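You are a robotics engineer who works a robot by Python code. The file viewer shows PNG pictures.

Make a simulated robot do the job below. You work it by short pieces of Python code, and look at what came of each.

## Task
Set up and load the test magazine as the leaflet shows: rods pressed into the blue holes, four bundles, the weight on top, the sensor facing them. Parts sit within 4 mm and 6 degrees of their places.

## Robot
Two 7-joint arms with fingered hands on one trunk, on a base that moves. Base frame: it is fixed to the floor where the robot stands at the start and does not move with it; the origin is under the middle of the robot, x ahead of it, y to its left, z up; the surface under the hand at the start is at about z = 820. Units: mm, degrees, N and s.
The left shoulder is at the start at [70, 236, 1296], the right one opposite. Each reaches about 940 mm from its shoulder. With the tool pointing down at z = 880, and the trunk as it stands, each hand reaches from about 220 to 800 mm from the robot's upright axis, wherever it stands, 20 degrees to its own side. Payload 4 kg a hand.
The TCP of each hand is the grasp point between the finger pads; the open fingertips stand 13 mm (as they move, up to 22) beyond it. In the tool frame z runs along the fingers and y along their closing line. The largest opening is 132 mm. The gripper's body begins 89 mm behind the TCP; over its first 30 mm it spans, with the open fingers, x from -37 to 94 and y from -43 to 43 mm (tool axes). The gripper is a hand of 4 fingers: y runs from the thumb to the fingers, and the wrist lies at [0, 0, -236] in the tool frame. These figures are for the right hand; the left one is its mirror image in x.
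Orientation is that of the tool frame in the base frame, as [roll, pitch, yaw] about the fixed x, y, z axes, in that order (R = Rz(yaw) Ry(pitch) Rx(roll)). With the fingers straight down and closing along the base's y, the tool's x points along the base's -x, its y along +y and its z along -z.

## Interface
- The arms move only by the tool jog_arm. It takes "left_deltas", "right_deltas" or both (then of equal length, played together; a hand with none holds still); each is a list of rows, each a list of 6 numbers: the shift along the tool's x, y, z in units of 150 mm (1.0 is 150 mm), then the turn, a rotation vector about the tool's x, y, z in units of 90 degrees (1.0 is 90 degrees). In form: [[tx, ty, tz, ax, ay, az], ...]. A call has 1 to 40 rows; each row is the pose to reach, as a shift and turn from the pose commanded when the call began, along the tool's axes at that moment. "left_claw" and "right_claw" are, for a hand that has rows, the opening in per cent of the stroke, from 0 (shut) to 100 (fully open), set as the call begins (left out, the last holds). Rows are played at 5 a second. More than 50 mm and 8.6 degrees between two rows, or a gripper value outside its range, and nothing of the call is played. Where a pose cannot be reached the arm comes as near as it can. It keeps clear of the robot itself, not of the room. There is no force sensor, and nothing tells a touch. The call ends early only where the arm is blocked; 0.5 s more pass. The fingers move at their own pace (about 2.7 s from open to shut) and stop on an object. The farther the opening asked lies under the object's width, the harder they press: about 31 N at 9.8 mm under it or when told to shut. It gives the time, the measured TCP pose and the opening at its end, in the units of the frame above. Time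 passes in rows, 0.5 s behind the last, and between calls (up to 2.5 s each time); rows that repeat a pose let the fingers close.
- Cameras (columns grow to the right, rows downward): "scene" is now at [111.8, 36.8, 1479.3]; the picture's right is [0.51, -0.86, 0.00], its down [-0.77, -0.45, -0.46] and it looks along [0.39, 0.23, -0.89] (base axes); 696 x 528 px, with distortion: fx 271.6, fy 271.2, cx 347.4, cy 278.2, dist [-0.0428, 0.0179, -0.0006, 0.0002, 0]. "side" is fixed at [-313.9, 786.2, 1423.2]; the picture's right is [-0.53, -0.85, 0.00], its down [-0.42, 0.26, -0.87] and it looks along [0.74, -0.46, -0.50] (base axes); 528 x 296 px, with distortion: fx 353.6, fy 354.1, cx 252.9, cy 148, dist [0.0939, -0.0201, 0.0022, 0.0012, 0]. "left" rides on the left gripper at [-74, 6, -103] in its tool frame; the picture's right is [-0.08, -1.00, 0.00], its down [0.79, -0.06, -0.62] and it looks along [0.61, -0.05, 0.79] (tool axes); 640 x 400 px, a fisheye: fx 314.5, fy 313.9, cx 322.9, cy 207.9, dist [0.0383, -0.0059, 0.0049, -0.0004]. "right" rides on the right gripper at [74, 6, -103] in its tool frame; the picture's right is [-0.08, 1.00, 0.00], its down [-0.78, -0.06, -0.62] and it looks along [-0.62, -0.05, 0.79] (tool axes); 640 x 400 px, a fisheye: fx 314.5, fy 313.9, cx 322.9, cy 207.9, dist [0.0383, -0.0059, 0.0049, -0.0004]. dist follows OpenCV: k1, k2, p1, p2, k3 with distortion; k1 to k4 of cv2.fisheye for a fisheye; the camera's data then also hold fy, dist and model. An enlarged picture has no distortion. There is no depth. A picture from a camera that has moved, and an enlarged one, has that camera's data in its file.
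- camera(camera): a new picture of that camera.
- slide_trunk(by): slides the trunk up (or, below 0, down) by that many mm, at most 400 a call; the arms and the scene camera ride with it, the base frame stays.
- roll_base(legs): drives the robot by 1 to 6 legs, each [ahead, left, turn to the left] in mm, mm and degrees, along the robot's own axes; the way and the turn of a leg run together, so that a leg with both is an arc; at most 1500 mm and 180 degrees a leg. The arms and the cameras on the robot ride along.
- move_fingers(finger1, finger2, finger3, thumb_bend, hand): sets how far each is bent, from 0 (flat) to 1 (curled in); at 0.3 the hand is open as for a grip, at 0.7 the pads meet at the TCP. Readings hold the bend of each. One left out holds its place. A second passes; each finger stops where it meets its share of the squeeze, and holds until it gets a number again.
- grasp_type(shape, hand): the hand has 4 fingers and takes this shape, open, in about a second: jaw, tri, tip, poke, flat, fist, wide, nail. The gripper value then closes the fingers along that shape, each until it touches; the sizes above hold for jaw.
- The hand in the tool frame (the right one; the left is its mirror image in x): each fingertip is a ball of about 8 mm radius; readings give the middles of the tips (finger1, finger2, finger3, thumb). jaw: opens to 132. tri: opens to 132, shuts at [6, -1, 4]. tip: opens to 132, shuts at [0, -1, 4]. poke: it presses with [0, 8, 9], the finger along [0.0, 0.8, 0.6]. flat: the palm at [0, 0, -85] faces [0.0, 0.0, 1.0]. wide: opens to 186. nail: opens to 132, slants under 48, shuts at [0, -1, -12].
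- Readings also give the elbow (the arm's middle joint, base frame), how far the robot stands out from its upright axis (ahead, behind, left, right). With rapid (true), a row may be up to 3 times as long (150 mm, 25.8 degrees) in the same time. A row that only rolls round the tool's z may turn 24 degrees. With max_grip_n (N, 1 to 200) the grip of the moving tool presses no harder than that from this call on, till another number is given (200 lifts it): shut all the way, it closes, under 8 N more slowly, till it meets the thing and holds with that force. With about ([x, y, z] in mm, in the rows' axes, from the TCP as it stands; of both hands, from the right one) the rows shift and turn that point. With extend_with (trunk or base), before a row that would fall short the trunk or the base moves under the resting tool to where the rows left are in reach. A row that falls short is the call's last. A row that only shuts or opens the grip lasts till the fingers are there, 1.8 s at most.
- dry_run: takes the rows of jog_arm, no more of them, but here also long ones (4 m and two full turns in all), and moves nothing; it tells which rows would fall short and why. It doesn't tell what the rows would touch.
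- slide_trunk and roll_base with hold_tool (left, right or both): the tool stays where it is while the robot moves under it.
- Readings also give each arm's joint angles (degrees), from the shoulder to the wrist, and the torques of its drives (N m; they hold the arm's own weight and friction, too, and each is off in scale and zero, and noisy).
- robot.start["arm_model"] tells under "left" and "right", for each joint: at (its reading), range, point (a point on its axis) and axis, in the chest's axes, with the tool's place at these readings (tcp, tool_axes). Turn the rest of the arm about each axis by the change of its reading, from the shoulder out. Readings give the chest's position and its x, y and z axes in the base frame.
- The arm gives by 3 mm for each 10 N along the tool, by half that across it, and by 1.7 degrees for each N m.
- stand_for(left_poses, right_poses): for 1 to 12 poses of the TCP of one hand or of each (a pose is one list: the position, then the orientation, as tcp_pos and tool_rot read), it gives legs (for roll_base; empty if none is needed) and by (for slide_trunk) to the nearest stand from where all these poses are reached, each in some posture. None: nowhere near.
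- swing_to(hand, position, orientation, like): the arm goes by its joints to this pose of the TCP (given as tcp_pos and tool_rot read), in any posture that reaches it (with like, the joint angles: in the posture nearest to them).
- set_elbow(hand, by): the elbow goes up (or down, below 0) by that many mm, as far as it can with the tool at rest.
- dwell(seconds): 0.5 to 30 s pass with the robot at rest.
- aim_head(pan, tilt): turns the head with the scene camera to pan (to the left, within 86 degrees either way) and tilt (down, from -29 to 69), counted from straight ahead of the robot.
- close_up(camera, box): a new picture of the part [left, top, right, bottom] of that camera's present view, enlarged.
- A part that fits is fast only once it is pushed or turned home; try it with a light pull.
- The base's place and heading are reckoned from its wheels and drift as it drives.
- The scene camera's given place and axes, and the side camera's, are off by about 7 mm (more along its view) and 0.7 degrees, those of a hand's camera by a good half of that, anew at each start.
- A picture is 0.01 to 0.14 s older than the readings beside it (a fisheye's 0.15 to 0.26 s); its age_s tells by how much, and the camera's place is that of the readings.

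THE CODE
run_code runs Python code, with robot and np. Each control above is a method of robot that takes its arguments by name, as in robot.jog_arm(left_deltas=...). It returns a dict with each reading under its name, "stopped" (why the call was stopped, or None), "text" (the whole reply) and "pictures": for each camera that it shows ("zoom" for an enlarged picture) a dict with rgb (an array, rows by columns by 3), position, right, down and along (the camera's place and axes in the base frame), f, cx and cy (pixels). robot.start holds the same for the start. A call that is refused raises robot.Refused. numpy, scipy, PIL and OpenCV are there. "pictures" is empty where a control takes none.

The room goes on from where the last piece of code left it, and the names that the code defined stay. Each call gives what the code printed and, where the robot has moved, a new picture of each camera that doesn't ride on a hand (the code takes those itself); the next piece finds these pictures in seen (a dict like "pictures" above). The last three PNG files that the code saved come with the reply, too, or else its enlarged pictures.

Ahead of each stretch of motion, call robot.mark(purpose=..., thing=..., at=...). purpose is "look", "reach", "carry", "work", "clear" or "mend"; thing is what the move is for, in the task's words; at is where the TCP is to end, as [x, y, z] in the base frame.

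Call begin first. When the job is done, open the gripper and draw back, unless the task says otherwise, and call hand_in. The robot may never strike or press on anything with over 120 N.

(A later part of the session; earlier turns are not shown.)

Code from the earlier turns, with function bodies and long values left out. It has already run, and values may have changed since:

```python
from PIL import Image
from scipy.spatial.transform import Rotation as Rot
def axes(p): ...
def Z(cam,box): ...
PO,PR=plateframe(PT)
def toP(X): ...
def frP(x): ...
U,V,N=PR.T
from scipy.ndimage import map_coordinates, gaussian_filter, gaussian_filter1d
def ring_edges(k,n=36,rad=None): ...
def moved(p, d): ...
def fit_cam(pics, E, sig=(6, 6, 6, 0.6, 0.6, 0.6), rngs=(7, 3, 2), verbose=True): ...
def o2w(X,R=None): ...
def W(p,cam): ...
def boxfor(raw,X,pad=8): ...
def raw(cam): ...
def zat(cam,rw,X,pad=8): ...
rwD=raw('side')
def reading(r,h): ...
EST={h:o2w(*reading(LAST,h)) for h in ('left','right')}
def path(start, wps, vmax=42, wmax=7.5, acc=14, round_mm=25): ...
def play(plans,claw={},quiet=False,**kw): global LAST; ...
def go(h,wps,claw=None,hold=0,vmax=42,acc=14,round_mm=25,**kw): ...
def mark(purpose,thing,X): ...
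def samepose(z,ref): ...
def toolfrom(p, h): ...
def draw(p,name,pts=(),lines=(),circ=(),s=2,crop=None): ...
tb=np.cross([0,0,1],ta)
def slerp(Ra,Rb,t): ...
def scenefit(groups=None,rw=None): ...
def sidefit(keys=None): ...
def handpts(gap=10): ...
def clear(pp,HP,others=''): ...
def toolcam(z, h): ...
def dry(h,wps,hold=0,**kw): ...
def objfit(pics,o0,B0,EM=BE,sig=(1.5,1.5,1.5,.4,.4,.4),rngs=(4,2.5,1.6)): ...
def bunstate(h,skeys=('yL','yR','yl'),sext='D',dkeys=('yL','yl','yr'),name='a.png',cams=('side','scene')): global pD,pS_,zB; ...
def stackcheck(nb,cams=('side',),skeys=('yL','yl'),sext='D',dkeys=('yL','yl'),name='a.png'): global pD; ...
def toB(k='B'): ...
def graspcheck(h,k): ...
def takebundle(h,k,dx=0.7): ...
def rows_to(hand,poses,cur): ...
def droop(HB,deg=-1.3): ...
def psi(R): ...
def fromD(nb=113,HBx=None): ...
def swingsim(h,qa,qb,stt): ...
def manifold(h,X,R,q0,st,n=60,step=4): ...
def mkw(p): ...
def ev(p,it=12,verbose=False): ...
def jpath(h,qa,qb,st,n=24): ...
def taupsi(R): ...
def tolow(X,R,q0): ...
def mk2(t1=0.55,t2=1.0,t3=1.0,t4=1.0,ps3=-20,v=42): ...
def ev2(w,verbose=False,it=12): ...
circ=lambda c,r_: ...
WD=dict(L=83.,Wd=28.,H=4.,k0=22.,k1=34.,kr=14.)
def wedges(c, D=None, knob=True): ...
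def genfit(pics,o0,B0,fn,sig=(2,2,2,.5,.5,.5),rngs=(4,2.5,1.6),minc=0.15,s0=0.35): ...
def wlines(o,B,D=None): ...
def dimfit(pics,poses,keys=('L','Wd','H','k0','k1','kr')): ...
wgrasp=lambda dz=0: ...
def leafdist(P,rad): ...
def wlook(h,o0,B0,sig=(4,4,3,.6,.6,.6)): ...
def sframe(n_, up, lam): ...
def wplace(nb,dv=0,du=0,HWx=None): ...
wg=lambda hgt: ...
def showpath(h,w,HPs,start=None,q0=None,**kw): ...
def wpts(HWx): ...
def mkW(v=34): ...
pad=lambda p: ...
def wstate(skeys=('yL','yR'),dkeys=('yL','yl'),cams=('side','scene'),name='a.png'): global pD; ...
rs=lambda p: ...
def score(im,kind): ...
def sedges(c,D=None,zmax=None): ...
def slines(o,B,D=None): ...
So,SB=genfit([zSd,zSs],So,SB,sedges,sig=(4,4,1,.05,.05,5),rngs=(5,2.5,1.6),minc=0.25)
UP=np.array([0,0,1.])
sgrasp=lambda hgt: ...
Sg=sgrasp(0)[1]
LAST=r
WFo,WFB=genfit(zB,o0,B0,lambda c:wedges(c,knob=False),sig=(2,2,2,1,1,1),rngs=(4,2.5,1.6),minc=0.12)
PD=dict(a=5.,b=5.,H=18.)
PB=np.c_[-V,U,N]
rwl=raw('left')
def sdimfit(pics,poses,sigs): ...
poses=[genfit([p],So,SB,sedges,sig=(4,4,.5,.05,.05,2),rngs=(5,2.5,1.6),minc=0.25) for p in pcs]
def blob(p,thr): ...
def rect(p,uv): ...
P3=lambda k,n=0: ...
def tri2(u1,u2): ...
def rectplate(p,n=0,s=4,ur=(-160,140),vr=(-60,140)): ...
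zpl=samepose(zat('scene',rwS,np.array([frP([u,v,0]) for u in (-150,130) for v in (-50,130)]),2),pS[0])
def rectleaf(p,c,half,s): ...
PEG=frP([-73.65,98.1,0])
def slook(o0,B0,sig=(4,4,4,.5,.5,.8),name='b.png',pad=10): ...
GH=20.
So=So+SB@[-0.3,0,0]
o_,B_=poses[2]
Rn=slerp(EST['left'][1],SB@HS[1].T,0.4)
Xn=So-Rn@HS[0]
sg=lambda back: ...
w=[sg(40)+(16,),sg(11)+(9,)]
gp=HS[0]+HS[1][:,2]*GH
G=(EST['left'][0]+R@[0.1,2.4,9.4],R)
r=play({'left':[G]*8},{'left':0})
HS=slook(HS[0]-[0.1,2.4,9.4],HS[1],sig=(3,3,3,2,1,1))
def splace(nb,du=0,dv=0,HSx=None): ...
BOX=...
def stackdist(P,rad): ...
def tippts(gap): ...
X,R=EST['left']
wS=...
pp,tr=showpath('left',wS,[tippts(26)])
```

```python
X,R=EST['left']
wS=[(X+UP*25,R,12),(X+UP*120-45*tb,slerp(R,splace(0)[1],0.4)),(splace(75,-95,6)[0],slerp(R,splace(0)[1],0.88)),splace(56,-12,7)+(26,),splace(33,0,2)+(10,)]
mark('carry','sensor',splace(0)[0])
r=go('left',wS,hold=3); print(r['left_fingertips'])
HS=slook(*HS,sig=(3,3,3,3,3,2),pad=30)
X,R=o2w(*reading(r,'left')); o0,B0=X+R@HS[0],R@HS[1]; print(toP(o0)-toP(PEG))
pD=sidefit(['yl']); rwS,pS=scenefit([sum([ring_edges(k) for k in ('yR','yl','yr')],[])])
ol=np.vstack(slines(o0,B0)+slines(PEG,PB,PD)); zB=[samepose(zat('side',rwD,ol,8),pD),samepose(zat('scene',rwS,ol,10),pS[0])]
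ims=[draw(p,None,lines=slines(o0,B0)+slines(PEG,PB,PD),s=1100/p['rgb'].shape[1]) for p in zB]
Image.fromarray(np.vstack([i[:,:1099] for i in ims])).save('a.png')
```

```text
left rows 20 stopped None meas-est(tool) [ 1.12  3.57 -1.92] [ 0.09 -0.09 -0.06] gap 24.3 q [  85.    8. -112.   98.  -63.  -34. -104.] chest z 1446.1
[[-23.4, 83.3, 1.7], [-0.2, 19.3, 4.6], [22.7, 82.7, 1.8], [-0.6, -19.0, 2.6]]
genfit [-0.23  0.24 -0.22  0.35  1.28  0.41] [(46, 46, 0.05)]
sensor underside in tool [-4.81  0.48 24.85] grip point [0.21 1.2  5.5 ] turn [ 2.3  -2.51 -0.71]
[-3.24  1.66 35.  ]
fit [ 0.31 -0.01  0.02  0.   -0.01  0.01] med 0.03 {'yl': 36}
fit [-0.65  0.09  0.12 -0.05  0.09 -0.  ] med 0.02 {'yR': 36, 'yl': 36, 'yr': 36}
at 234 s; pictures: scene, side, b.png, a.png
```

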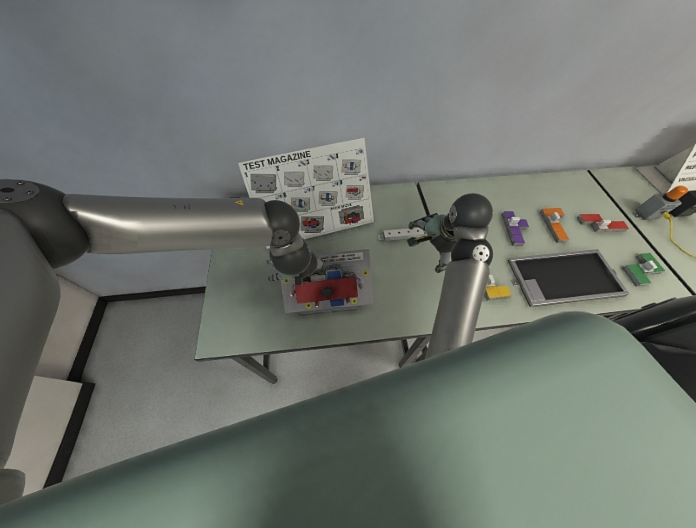

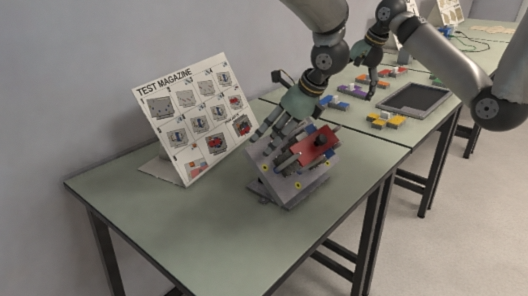

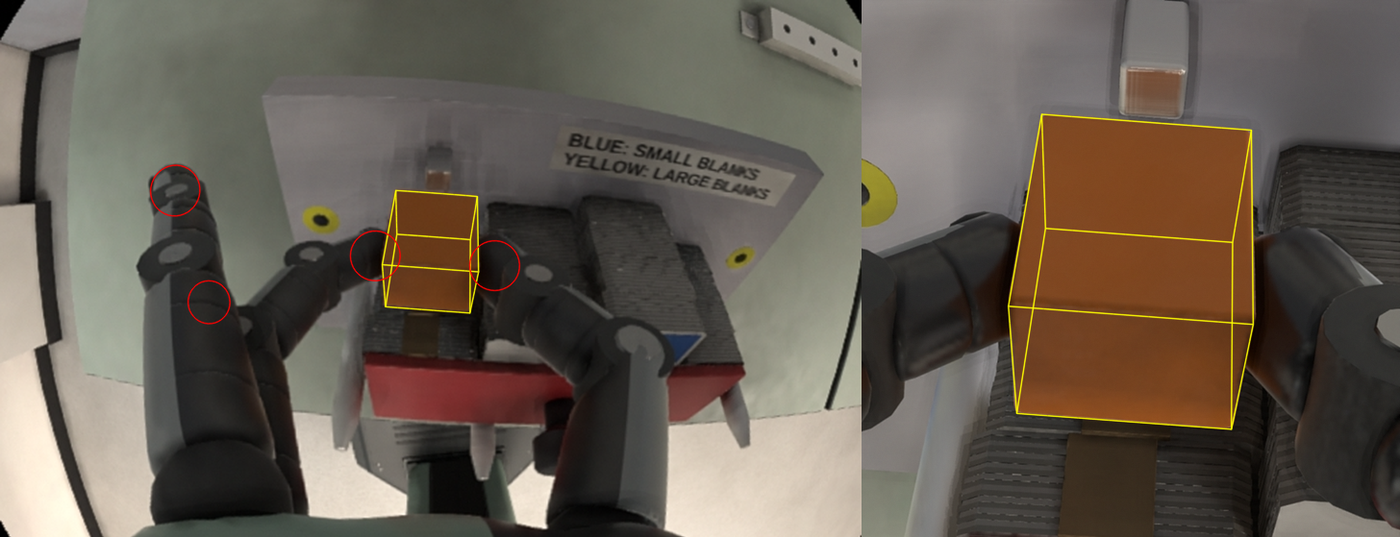

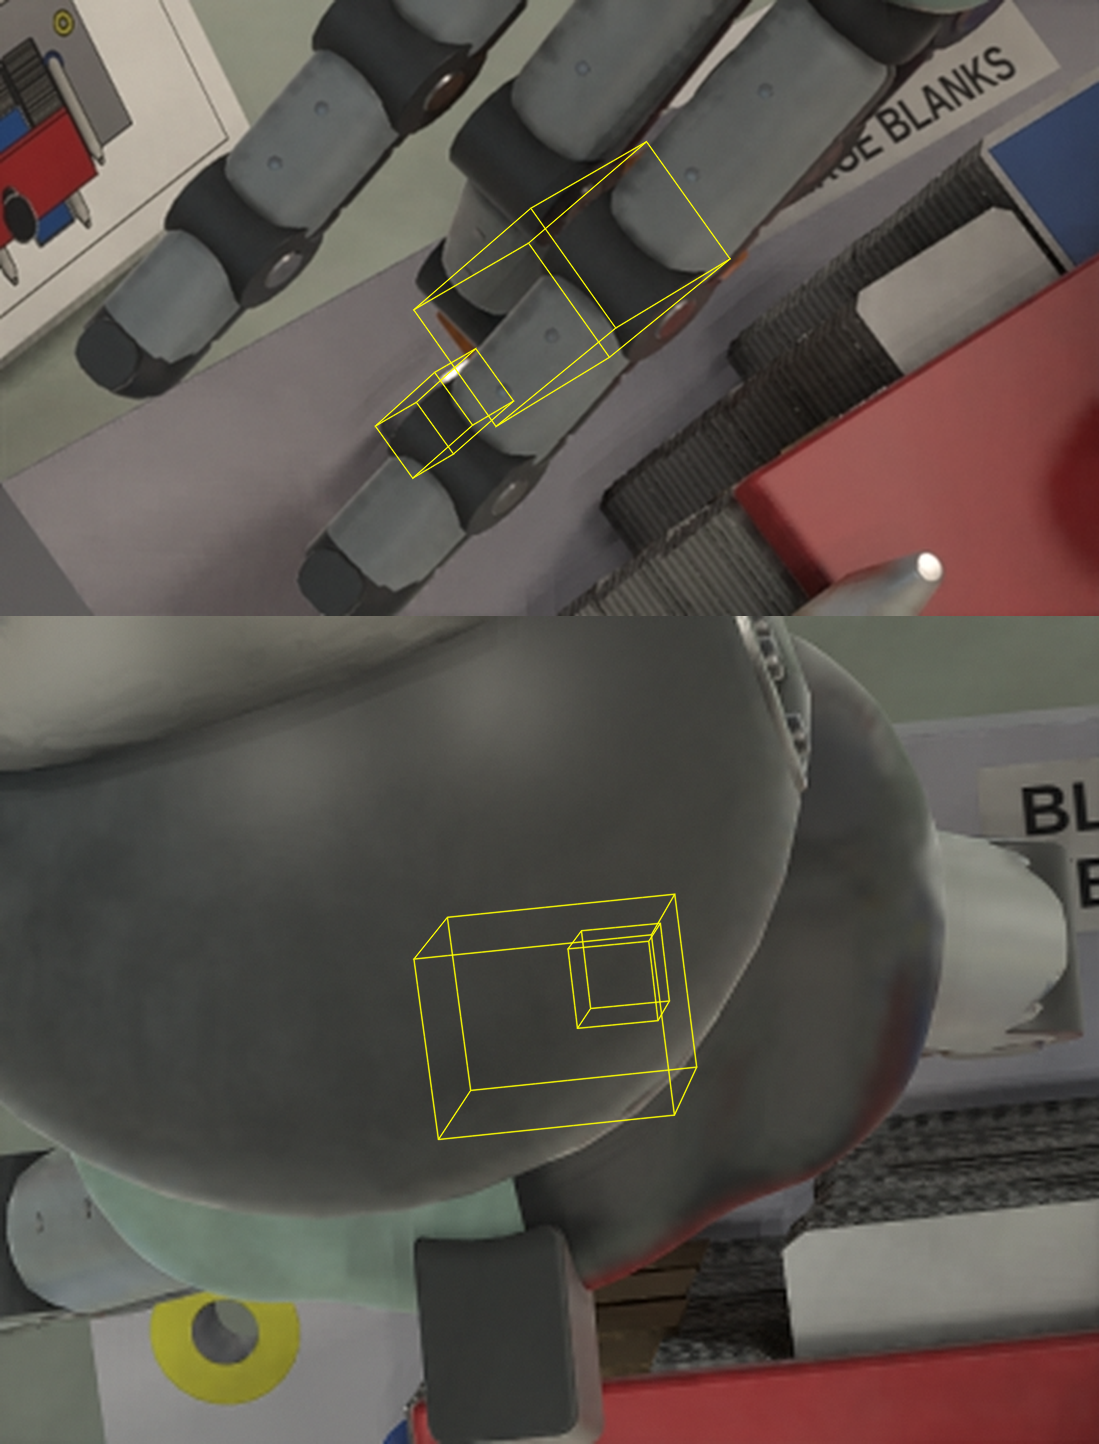

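```python
_score1=score
def score(im,kind):
    if kind=='label': r,g,b=im[...,0],im[...,1],im[...,2]; return (g-b)/(r+g+b+30)*12+np.log(r+g+b+10)*1.2
    return _score1(im,kind)
sc_=score(rectplate(zpl).astype(float),'label')
def edgeat(prof,c,off,sg):
    gr=np.abs(gaussian_filter1d(prof,2,order=1)); i=np.arange(c-8,c+9); w=np.clip(gr[i]-0.4*gr[i].max(),0,None); return off+sg*(w@i/w.sum())/4
LB=(edgeat(sc_[95:165].mean(0),532,-160,1),edgeat(sc_[95:165].mean(0),1051,-160,1),edgeat(sc_[:,560:1030].mean(1),172,140,-1),edgeat(sc_[:,560:1030].mean(1),84,140,-1)); print(LB)
ELab=[(frP([u,LB[3],0.1]),V,'label','Plab') for u in np.linspace(LB[0]+3,LB[1]-3,30)]+[(frP([u,LB[2],0.1]),-V,'label','Plab') for u in np.linspace(LB[0]+3,LB[1]-3,30)]+[(frP([LB[0],v,0.1]),-U,'label','Plab') for v in np.linspace(LB[2]+2,LB[3]-2,14)]+[(frP([LB[1],v,0.1]),U,'label','Plab') for v in np.linspace(LB[2]+2,LB[3]-2,14)]
EWt=[(WFo+WFB@[t,-WD['Wd'],0.3],-WFB[:,1],'red','Pw') for t in np.linspace(5,80,16)]+[(WFo+WFB@[t,WD['Wd'],WD['H']-0.3],WFB[:,1],'red','Pw') for t in np.linspace(20,80,14)]
def pegview(keys=('yL','yR'),name='a.png'):
    global HS,pcL,zsen,dcam
    rw=raw('left'); groups=[ring_edges(k) for k in keys]+[ELab,EWt]
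    zs=[W(zat('left',rw,[e[0] for e in g],10),'left') for g in groups]
    dcam=np.zeros(6)
    for g0,sg,rg in ((sum(groups[:len(keys)],[]),(4,4,4,.5,.5,.5),(7,3)),(sum(groups,[]),(2,2,2,.6,.6,.6),(2.5,1.8,1.6))):
        d=fit_cam(zs,g0,sig=sg,rngs=rg); zs=[moved(z,d) for z in zs]
    pcL=zs[0]; X,R=toolfrom(samepose(W(rw,'left'),pcL),'left') if False else (None,None)
    p=W(rw,'left'); z0=W(zat('left',rw,[e[0] for e in groups[0]],10),'left')
    Rd=axes(pcL).T@axes(z0); dp=pcL['position']-z0['position']
    d=np.r_[dp,np.degrees(Rot.from_matrix(Rd).as_rotvec())]; p=moved(p,d); X,R=toolfrom(p,'left')
    o0,B0=X+R@HS[0],R@HS[1]
    zsen=moved(W(Z('left',boxfor(p,np.vstack(slines(o0,B0)+slines(PEG,PB,PD)),5)),'left'),d)
    o,B=genfit([zsen],o0,B0,sedges,sig=(3,3,3,2,2,2),rngs=(3,2,1.6),minc=0.25,s0=0.15)
    HS=(R.T@(o-X),R.T@B); print('in tool',HS[0],np.degrees(Rot.from_matrix(HS[1]@(Sg.T@SB).T).as_rotvec()))
    print('sensor underside (du,dv,n)',toP(o)-toP(PEG),'turn uvn',np.degrees(Rot.from_matrix(PR.T@B@(PR.T@PB).T).as_rotvec()))
    E=EST['left']; print('tool-est',E[1].T@(X-E[0]),np.degrees(Rot.from_matrix(E[1].T@R).as_rotvec()))
    top=dict(a=4.2,b=4.2,H=0.01)
    draw(zsen,name,lines=slines(o,B)+slines(PEG,PB,dict(a=5,b=5,H=16.7))+slines(PEG+17.5*N,PB,top)[:1],s=1300/zsen['rgb'].shape[1]); return X,R,o,B,zs
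Xn,Rn,So2,SB2,zs=pegview()
ims=[draw(z,None,pts=[np.array([e[0] for e in g])],s=450/z['rgb'].shape[0])[:449] for z,g in zip(zs[1:],[ring_edges('yR'),ELab,EWt])]
Image.fromarray(np.hstack(ims)).save('b.png')
draw(zB[0],'c.png',lines=slines(So2,SB2),s=2)
```

```text
(np.float64(-27.024693689225558), np.float64(102.68060280580056), np.float64(97.02986602667954), np.float64(119.07393791149343))
fit [-2.74 -0.31  0.57 -0.29 -0.01 -0.14] med 0.04 {'yL': 36, 'yR': 72}
fit [-0.   -0.43  0.32  0.11  0.01  0.02] med 0.08 {'Plab': 88, 'Pw': 14, 'yL': 36, 'yR': 72}
genfit [ 0.03 -0.06 -0.04 -0.1   0.02 -0.15] [(45, 45, 0.04)]
in tool [-4.78  0.54 24.9 ] [ 2.17 -2.53 -0.59]
sensor underside (du,dv,n) [-0.81 -0.35 36.95] turn uvn [ 1.18 -0.54  0.4 ]
tool-est [ 3.4   1.21 -3.49] [ 0.32  0.11 -0.06]
at 234 s; pictures: a.png, b.png, c.png
```

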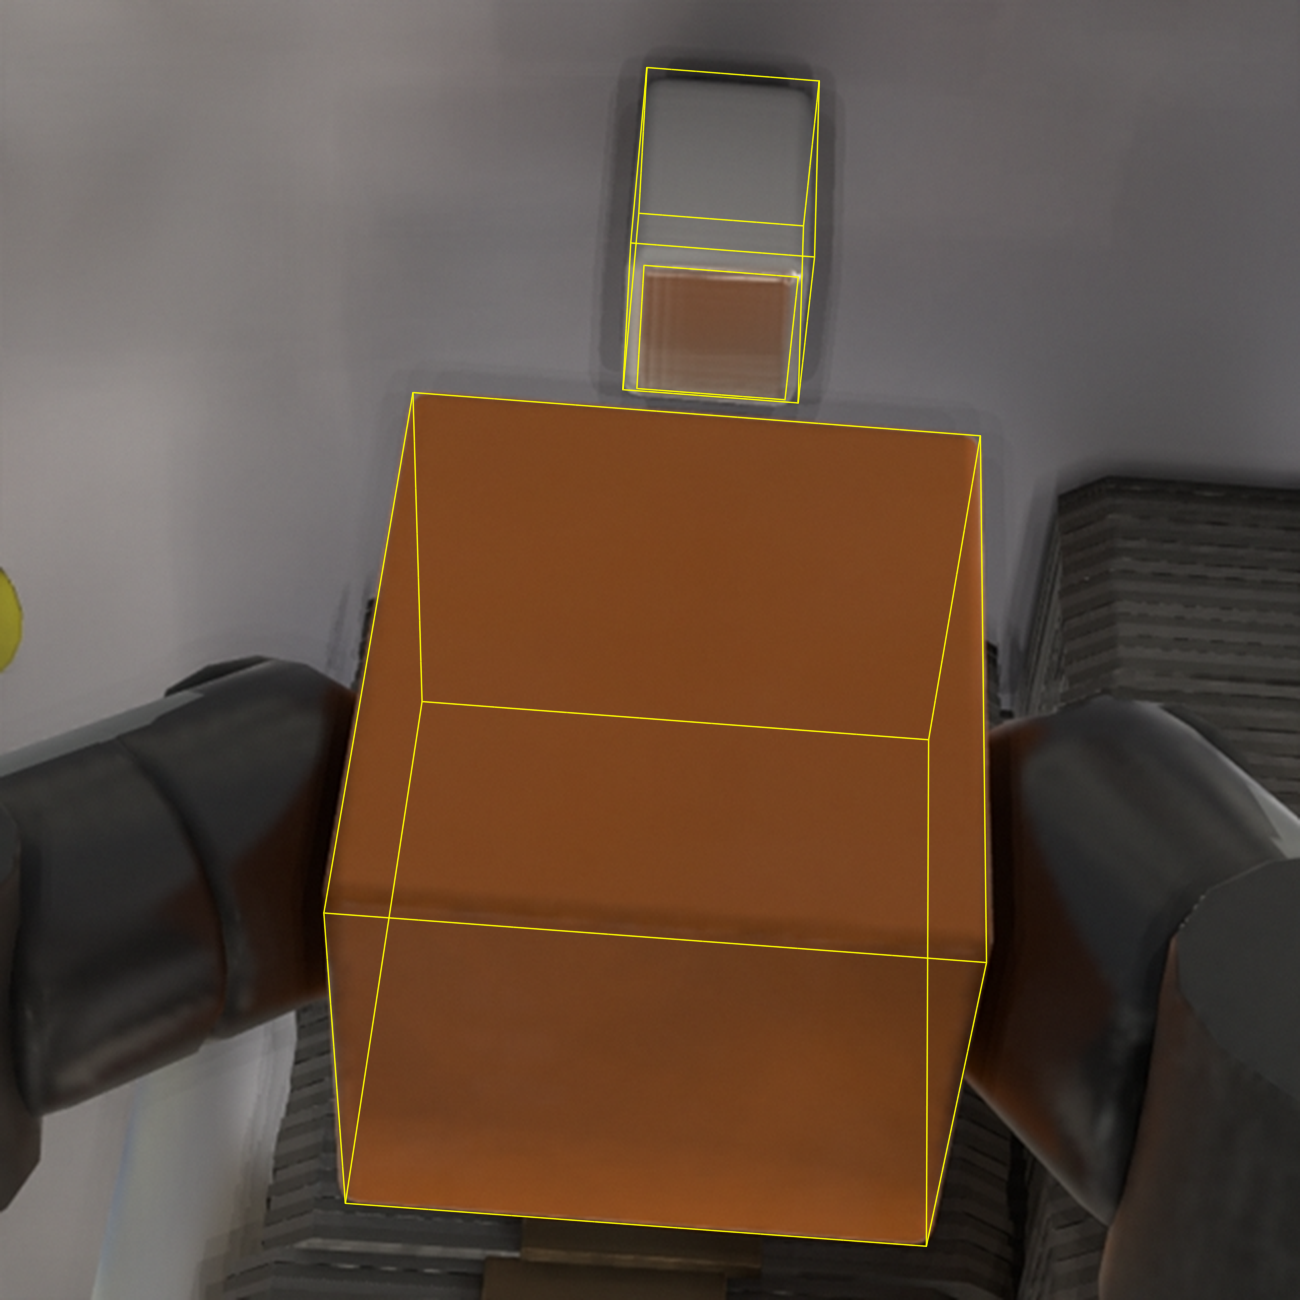

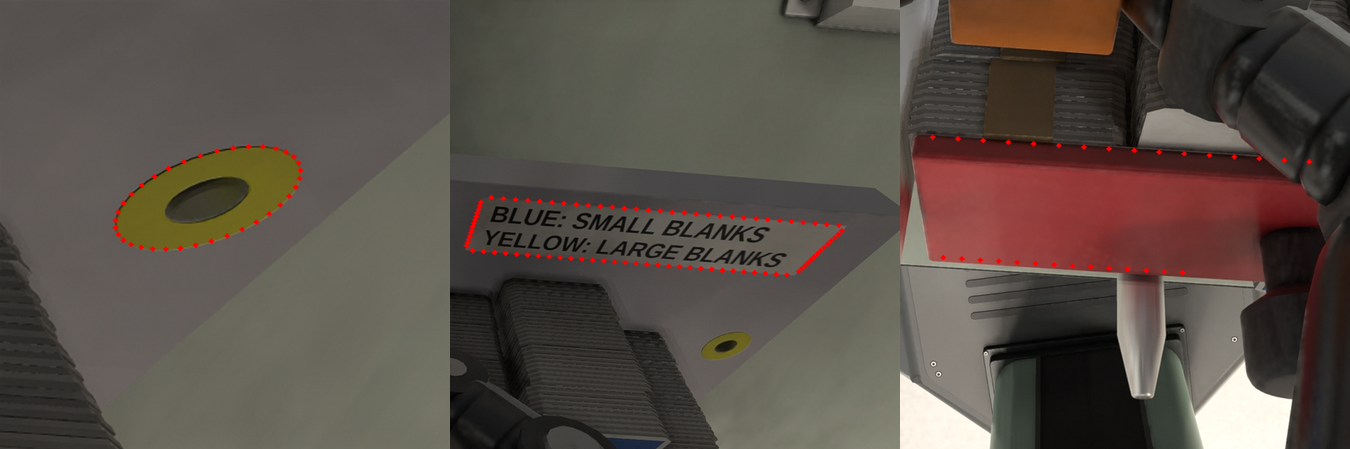

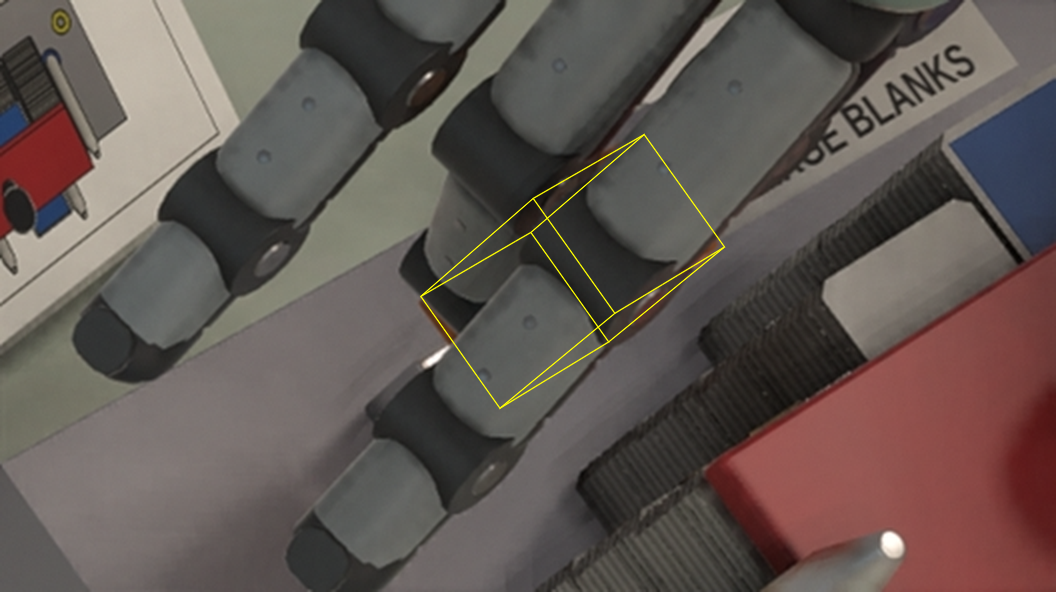

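```python
EST['left']=(Xn,Rn)
r=go('left',[splace(21.5)+(6,)],hold=3)
Xn,Rn,So2,SB2,zs=pegview()
```

```text
left rows 6 stopped None meas-est(tool) [-3.08  3.4   1.31] [ 0.05 -0.3   0.28] gap 24.3 q [  85.    8. -113.   95.  -62.  -33. -107.] chest z 1446.1
fit [-1.42 -0.73 -1.22 -0.16 -0.1  -0.18] med 0.04 {'yL': 16, 'yR': 72}
fit [ 0.37 -0.01  0.34  0.04  0.15  0.04] med 0.08 {'Plab': 88, 'Pw': 15, 'yL': 16, 'yR': 72}
genfit [-0.06  0.02  0.11  0.07 -0.25  0.04] [(46, 47, 0.03)]
in tool [-4.81  0.52 24.78] [ 2.24 -2.28 -0.61]
sensor underside (du,dv,n) [-2.05  0.84 21.37] turn uvn [-0.05 -0.35 -0.18]
tool-est [-0.71  2.19  0.13] [ 0.22 -0.22  0.27]
at 235 s; pictures: scene, side, a.png
```

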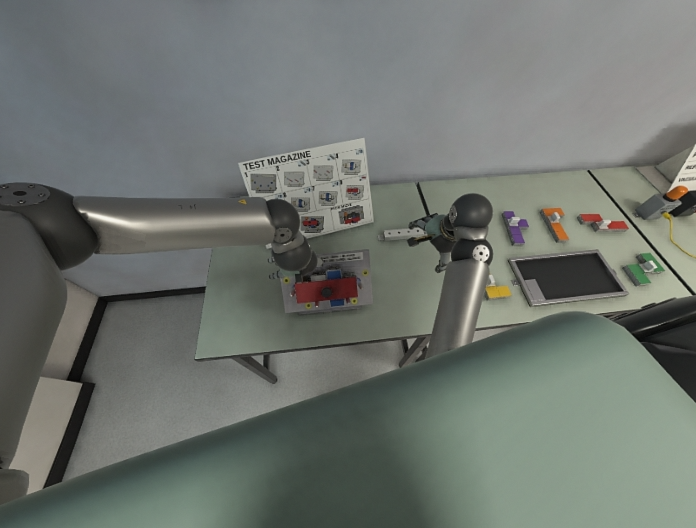

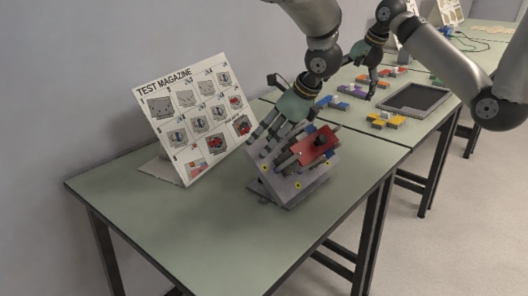

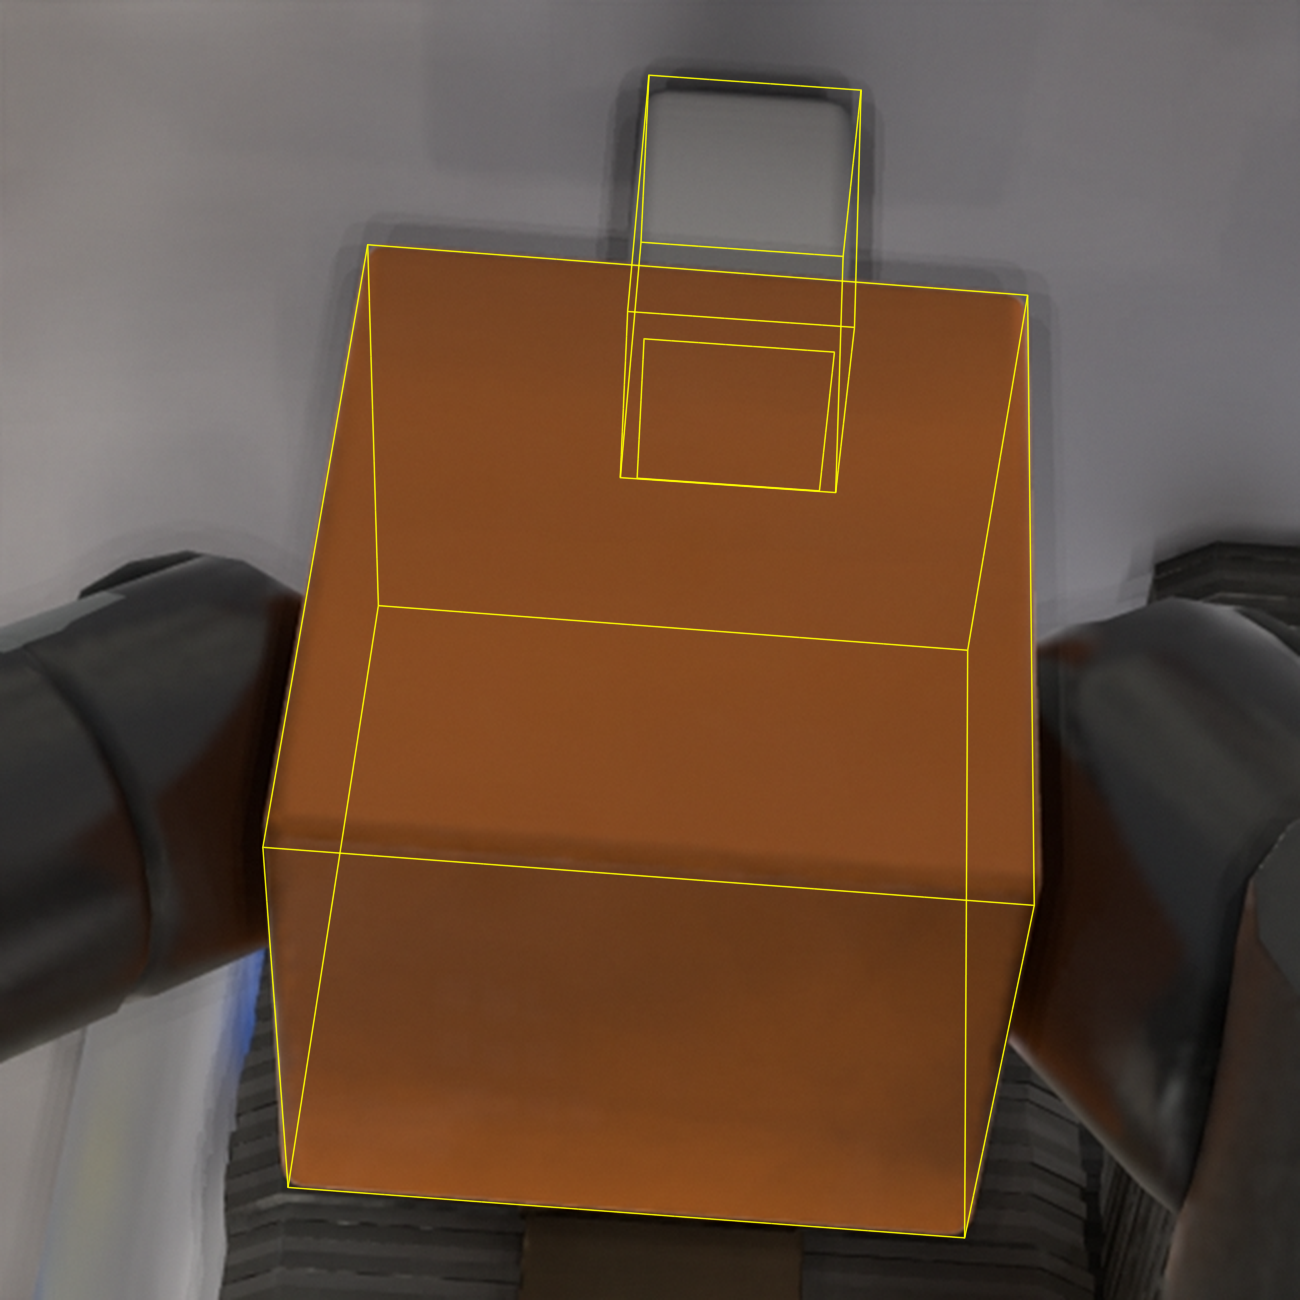

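```python
EST['left']=(Xn,slerp(EST['left'][1],Rn,0.5))
r=go('left',[splace(19.0,-0.2,0.05)+(3,)],hold=2)
Xn,Rn,So2,SB2,zs=pegview()
```

```text
left rows 3 stopped None meas-est(tool) [-1.97  1.62  1.53] [-0.28 -0.06  0.45] gap 24.3 q [  84.    7. -113.   94.  -62.  -33. -107.] chest z 1446.1
fit [-5.58  3.72 -2.43 -1.   -0.53 -0.04] med 0.12 {'yL': 12, 'yR': 58}
fit [ 2.34 -3.8   1.84  0.85  0.59 -0.08] med 0.06 {'Plab': 88, 'yL': 16, 'yR': 72}
genfit [ 0.05 -0.   -0.15 -0.06  0.46  0.04] [(45, 45, 0.03)]
in tool [-4.8   0.52 24.93] [ 2.19 -2.74 -0.67]
sensor underside (du,dv,n) [-0.57 -0.53 18.67] turn uvn [ 0.4  -0.04 -0.4 ]
tool-est [0.46 0.38 0.32] [-0.02  0.04  0.45]
at 236 s; pictures: scene, side, a.png
```

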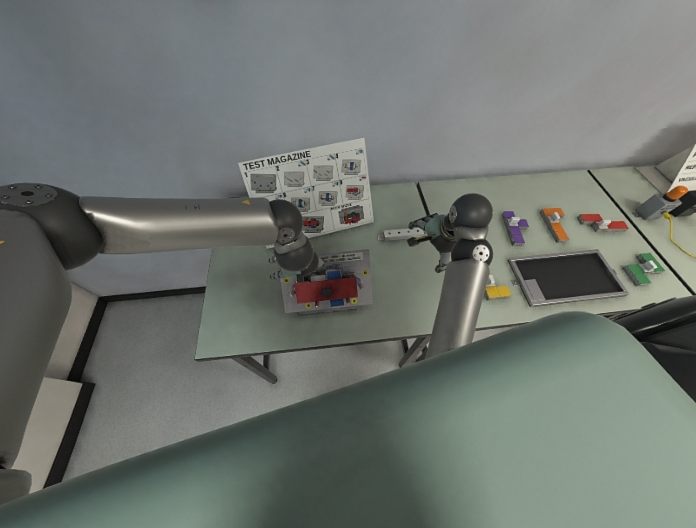

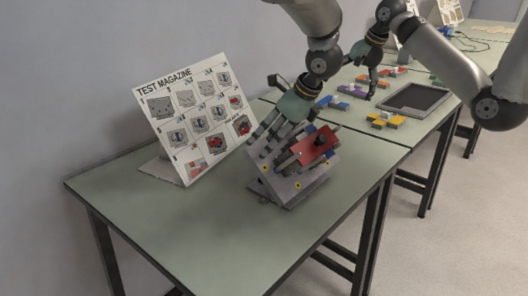

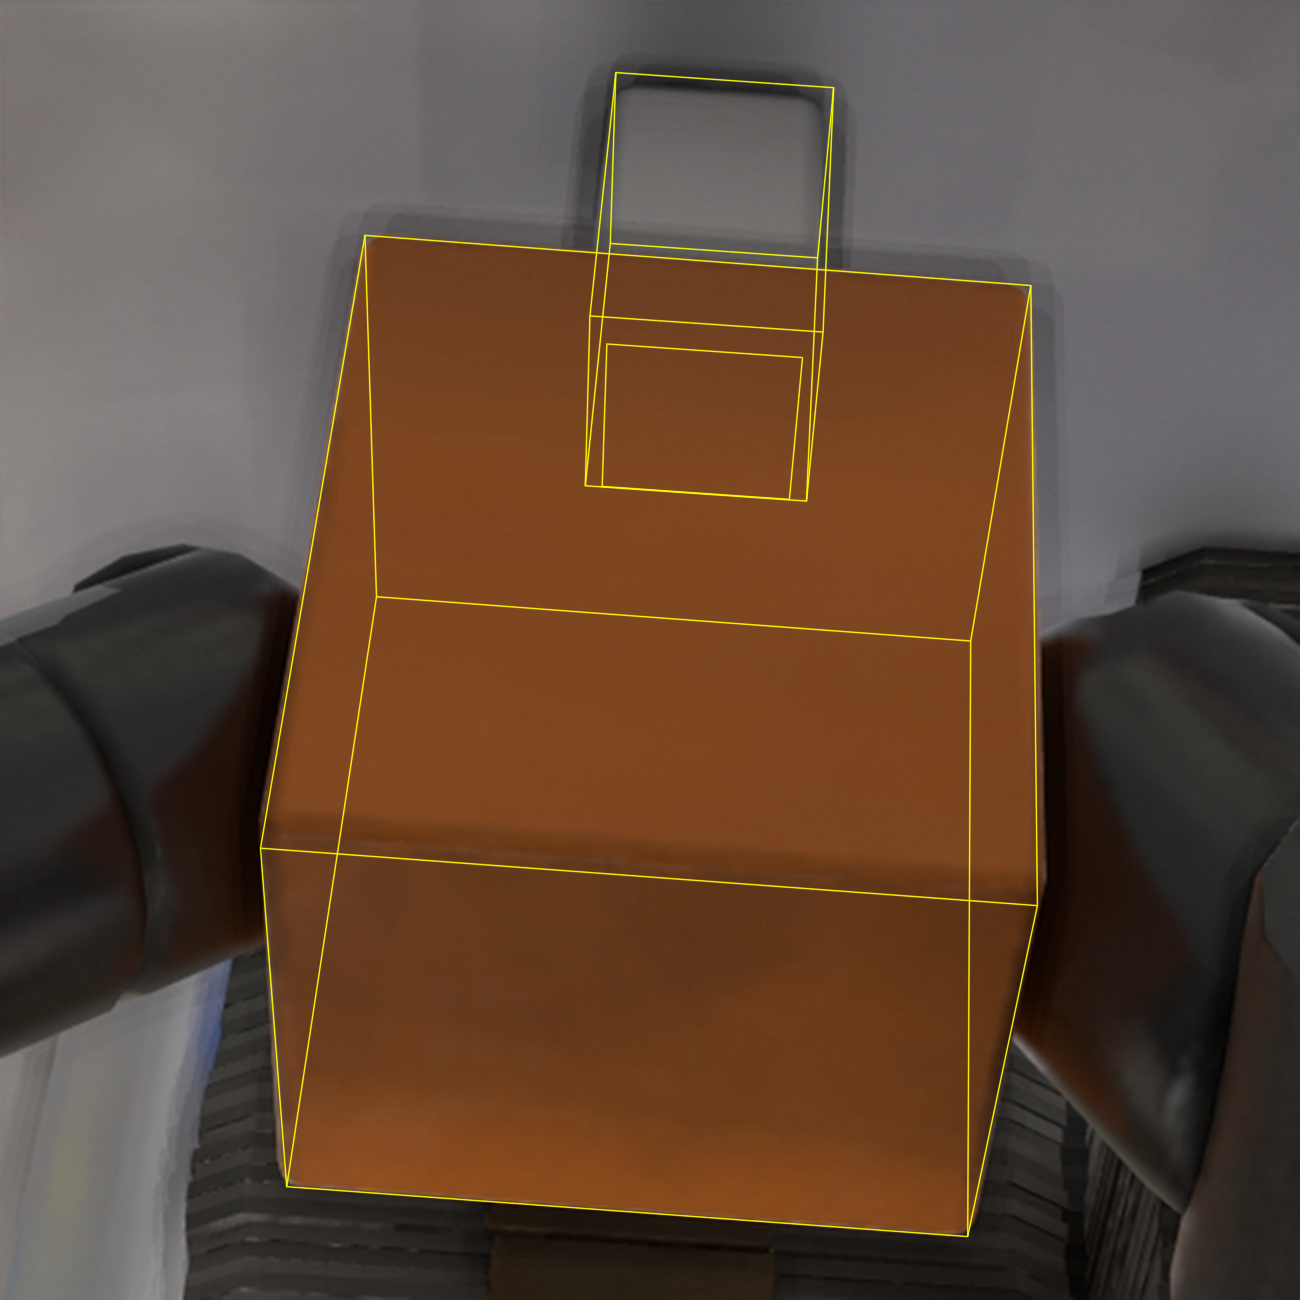

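```python
EST['left']=(Xn,slerp(EST['left'][1],Rn,0.5))
mark('work','sensor',splace(0)[0])
r=go('left',[splace(17.5,0.1,-0.1)+(2,),splace(13,0.3,-0.1)+(2.5,)],hold=1)
Xn,Rn,So2,SB2,zs=pegview(); print(r['left_fingertips'])
```

```text
left rows 4 stopped None meas-est(tool) [-2.22  1.16  1.14] [-0.8   0.   -0.14] gap 24.3 q [  84.    6. -113.   92.  -62.  -32. -108.] chest z 1446.1
fit [-1.45 -0.61  0.71 -0.06 -0.08 -0.3 ] med 0.09 {'yL': 4, 'yR': 72}
fit [-0.26  0.36 -0.39 -0.13  0.13  0.22] med 0.06 {'Plab': 88, 'yL': 7, 'yR': 72}
genfit [ 0.03 -0.09 -0.1  -0.13  0.07 -0.09] [(45, 45, 0.03)]
in tool [-4.8   0.6  25.04] [ 2.04 -2.8  -0.62]
sensor underside (du,dv,n) [ 0.33  0.24 13.17] turn uvn [-0.13  0.53 -0.15]
tool-est [-0.38 -0.27 -0.37] [-0.4   0.21 -0.03]
[[-23.4, 83.3, 1.7], [-0.2, 19.3, 4.6], [22.7, 82.7, 1.8], [-0.6, -19.0, 2.6]]
at 237 s; pictures: scene, side, a.png
```

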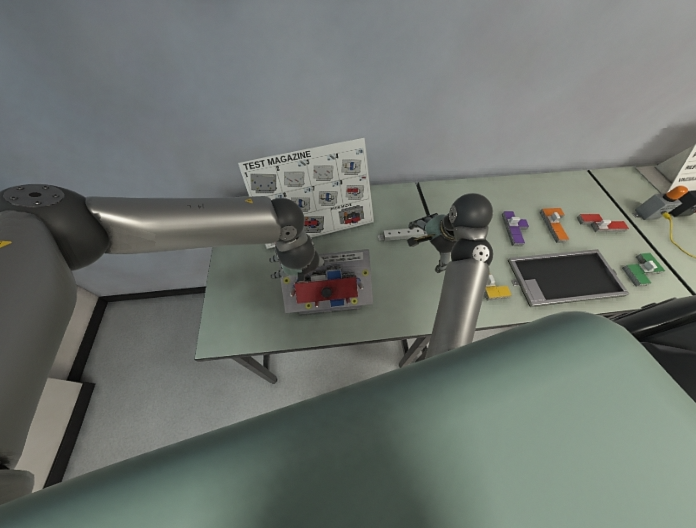

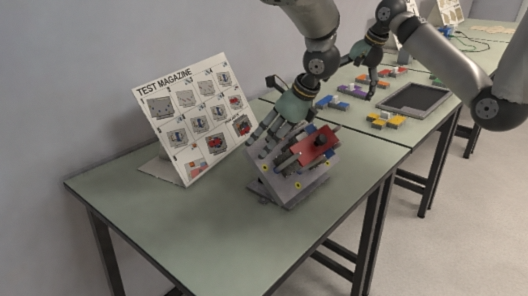

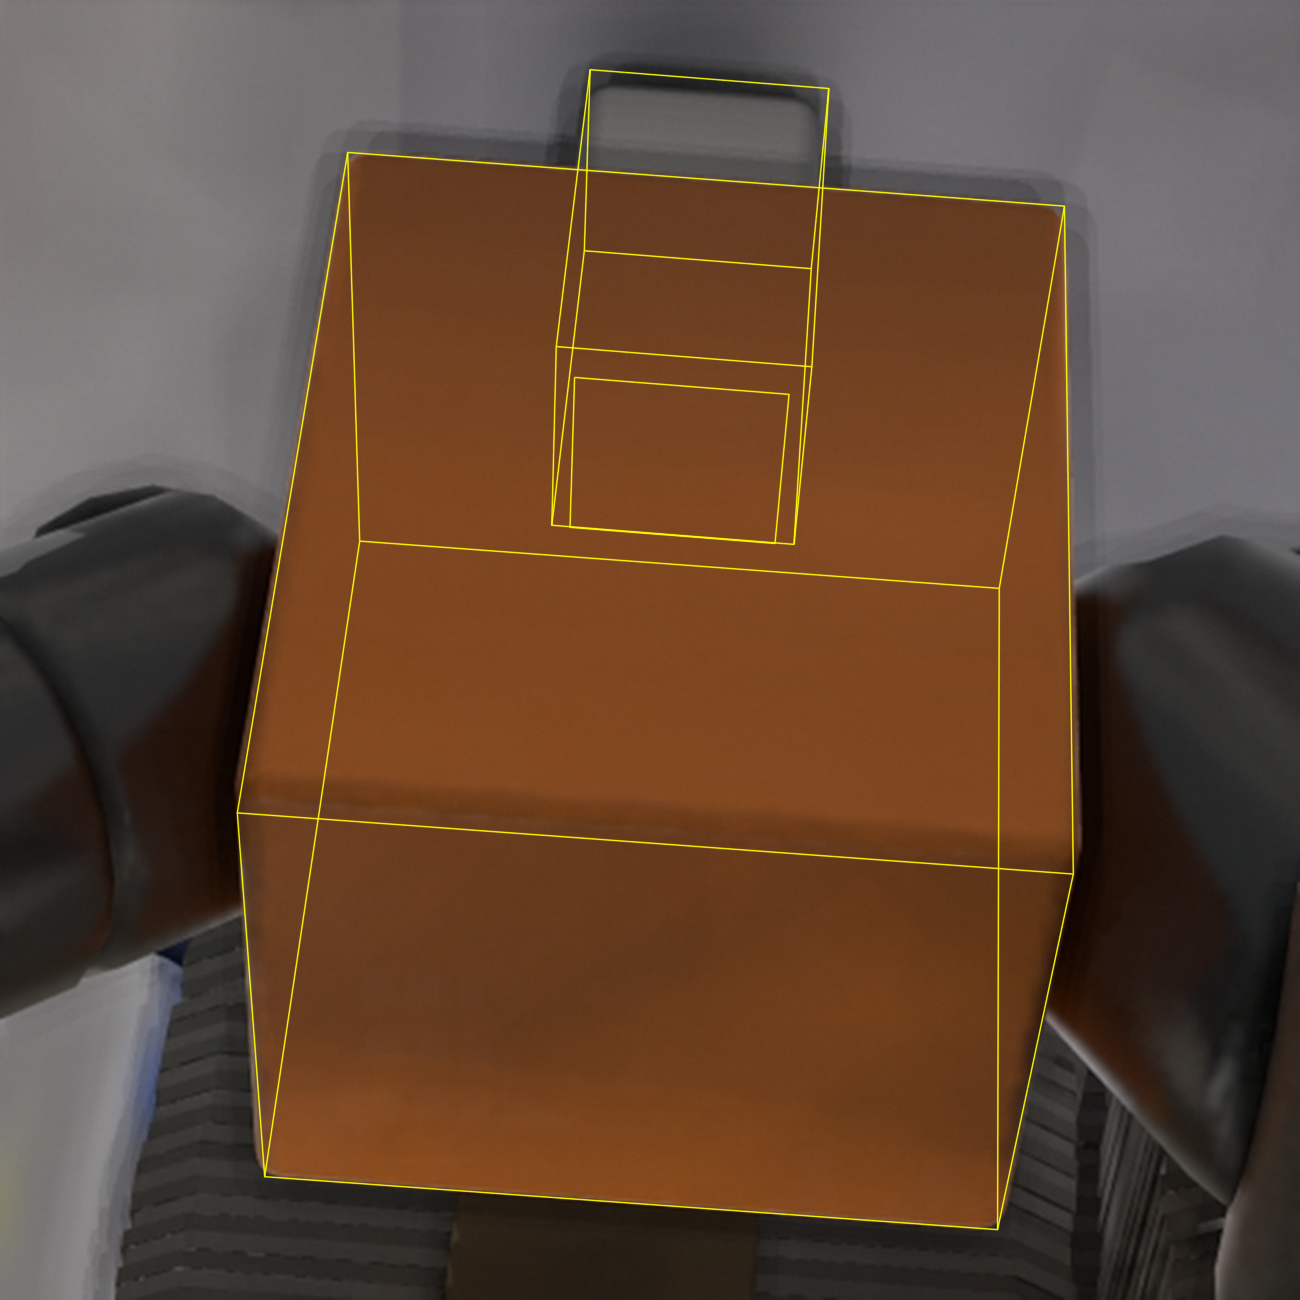

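```python
def pegview2(name='a.png',pad=6):
    global HS,zsen
    rw=raw('left'); groups=[ring_edges('yR'),ELab,EWt[:16]]; d0=np.array([-1.6,-0.3,0.2,-0.15,0.03,-0.08])
    raws=[zat('left',rw,[e[0] for e in g],10) for g in groups]; zs=[moved(W(z,'left'),d0) for z in raws]
    d1=fit_cam(zs,sum(groups,[]),sig=(2,2,2,.3,.3,.3),rngs=(4,2,1.6)); pc_=moved(zs[0],d1)
    p=samepose(W(rw,'left'),pc_) if False else moved(moved(W(rw,'left'),d0),d1); p['position']=pc_['position']; X,R=toolfrom(p,'left')
    o0,B0=X+R@HS[0],R@HS[1]
    z=moved(moved(W(Z('left',boxfor(p,np.vstack(slines(o0,B0)+slines(PEG,PB)),pad)),'left'),d0),d1); z['position']=pc_['position']; zsen=z
    o,B=genfit([z],o0,B0,sedges,sig=(3,3,3,2,2,2),rngs=(3,2,1.6),minc=0.25,s0=0.15)
    HS=(R.T@(o-X),R.T@B); print('in tool',HS[0],np.degrees(Rot.from_matrix(HS[1]@(Sg.T@SB).T).as_rotvec()))
    print('sensor underside (du,dv,n)',toP(o)-toP(PEG),'turn uvn',np.degrees(Rot.from_matrix(PR.T@B@(PR.T@PB).T).as_rotvec()))
    E=EST['left']; print('tool-est (uvn)',PR.T@(X-E[0]),np.degrees(Rot.from_matrix(E[1].T@R).as_rotvec()))
    draw(z,name,lines=slines(o,B)+slines(PEG,PB)[:1],s=1100/z['rgb'].shape[1]); return X,R,o,B
EST['left']=(Xn*0.5+EST['left'][0]*0.5,slerp(EST['left'][1],Rn,0.5)); HSp=HS
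Xa,Ra=EST['left']; n0=toP(Xa+Ra@HS[0])[2]; at=lambda n:(Xa+N*(n-n0)+U*0.15*(n0-n)/13,Ra)
r=go('left',[at(2)+(4,),at(-4)+(3,)],hold=2)
Xn,Rn,So2,SB2=pegview2(); print(r['left_fingertips'])
```

```text
left rows 7 stopped None meas-est(tool) [-1.02  0.78 -1.34] [-0.31 -0.11  0.05] gap 24.4 q [  83.    6. -114.   89.  -60.  -31. -110.] chest z 1445.3
fit [-0.77 -0.6   0.56 -0.05  0.11  0.03] med 0.06 {'Plab': 88, 'yR': 72}
genfit [-0.62 -0.08  0.65  0.26  0.68 -0.25] [(51, 51, 0.05)]
in tool [-5.23  0.71 24.25] [ 2.24 -3.49 -0.33]
sensor underside (du,dv,n) [ 0.28 -0.09  0.28] turn uvn [ 0.67  0.11 -0.5 ]
tool-est (uvn) [-0.1  -0.78  3.63] [-0.07 -0.03  0.11]
[[-23.4, 83.3, 1.7], [-0.2, 19.6, 3.9], [22.7, 82.7, 1.8], [-0.6, -19.0, 2.6]]
at 238 s; pictures: scene, side, a.png
```

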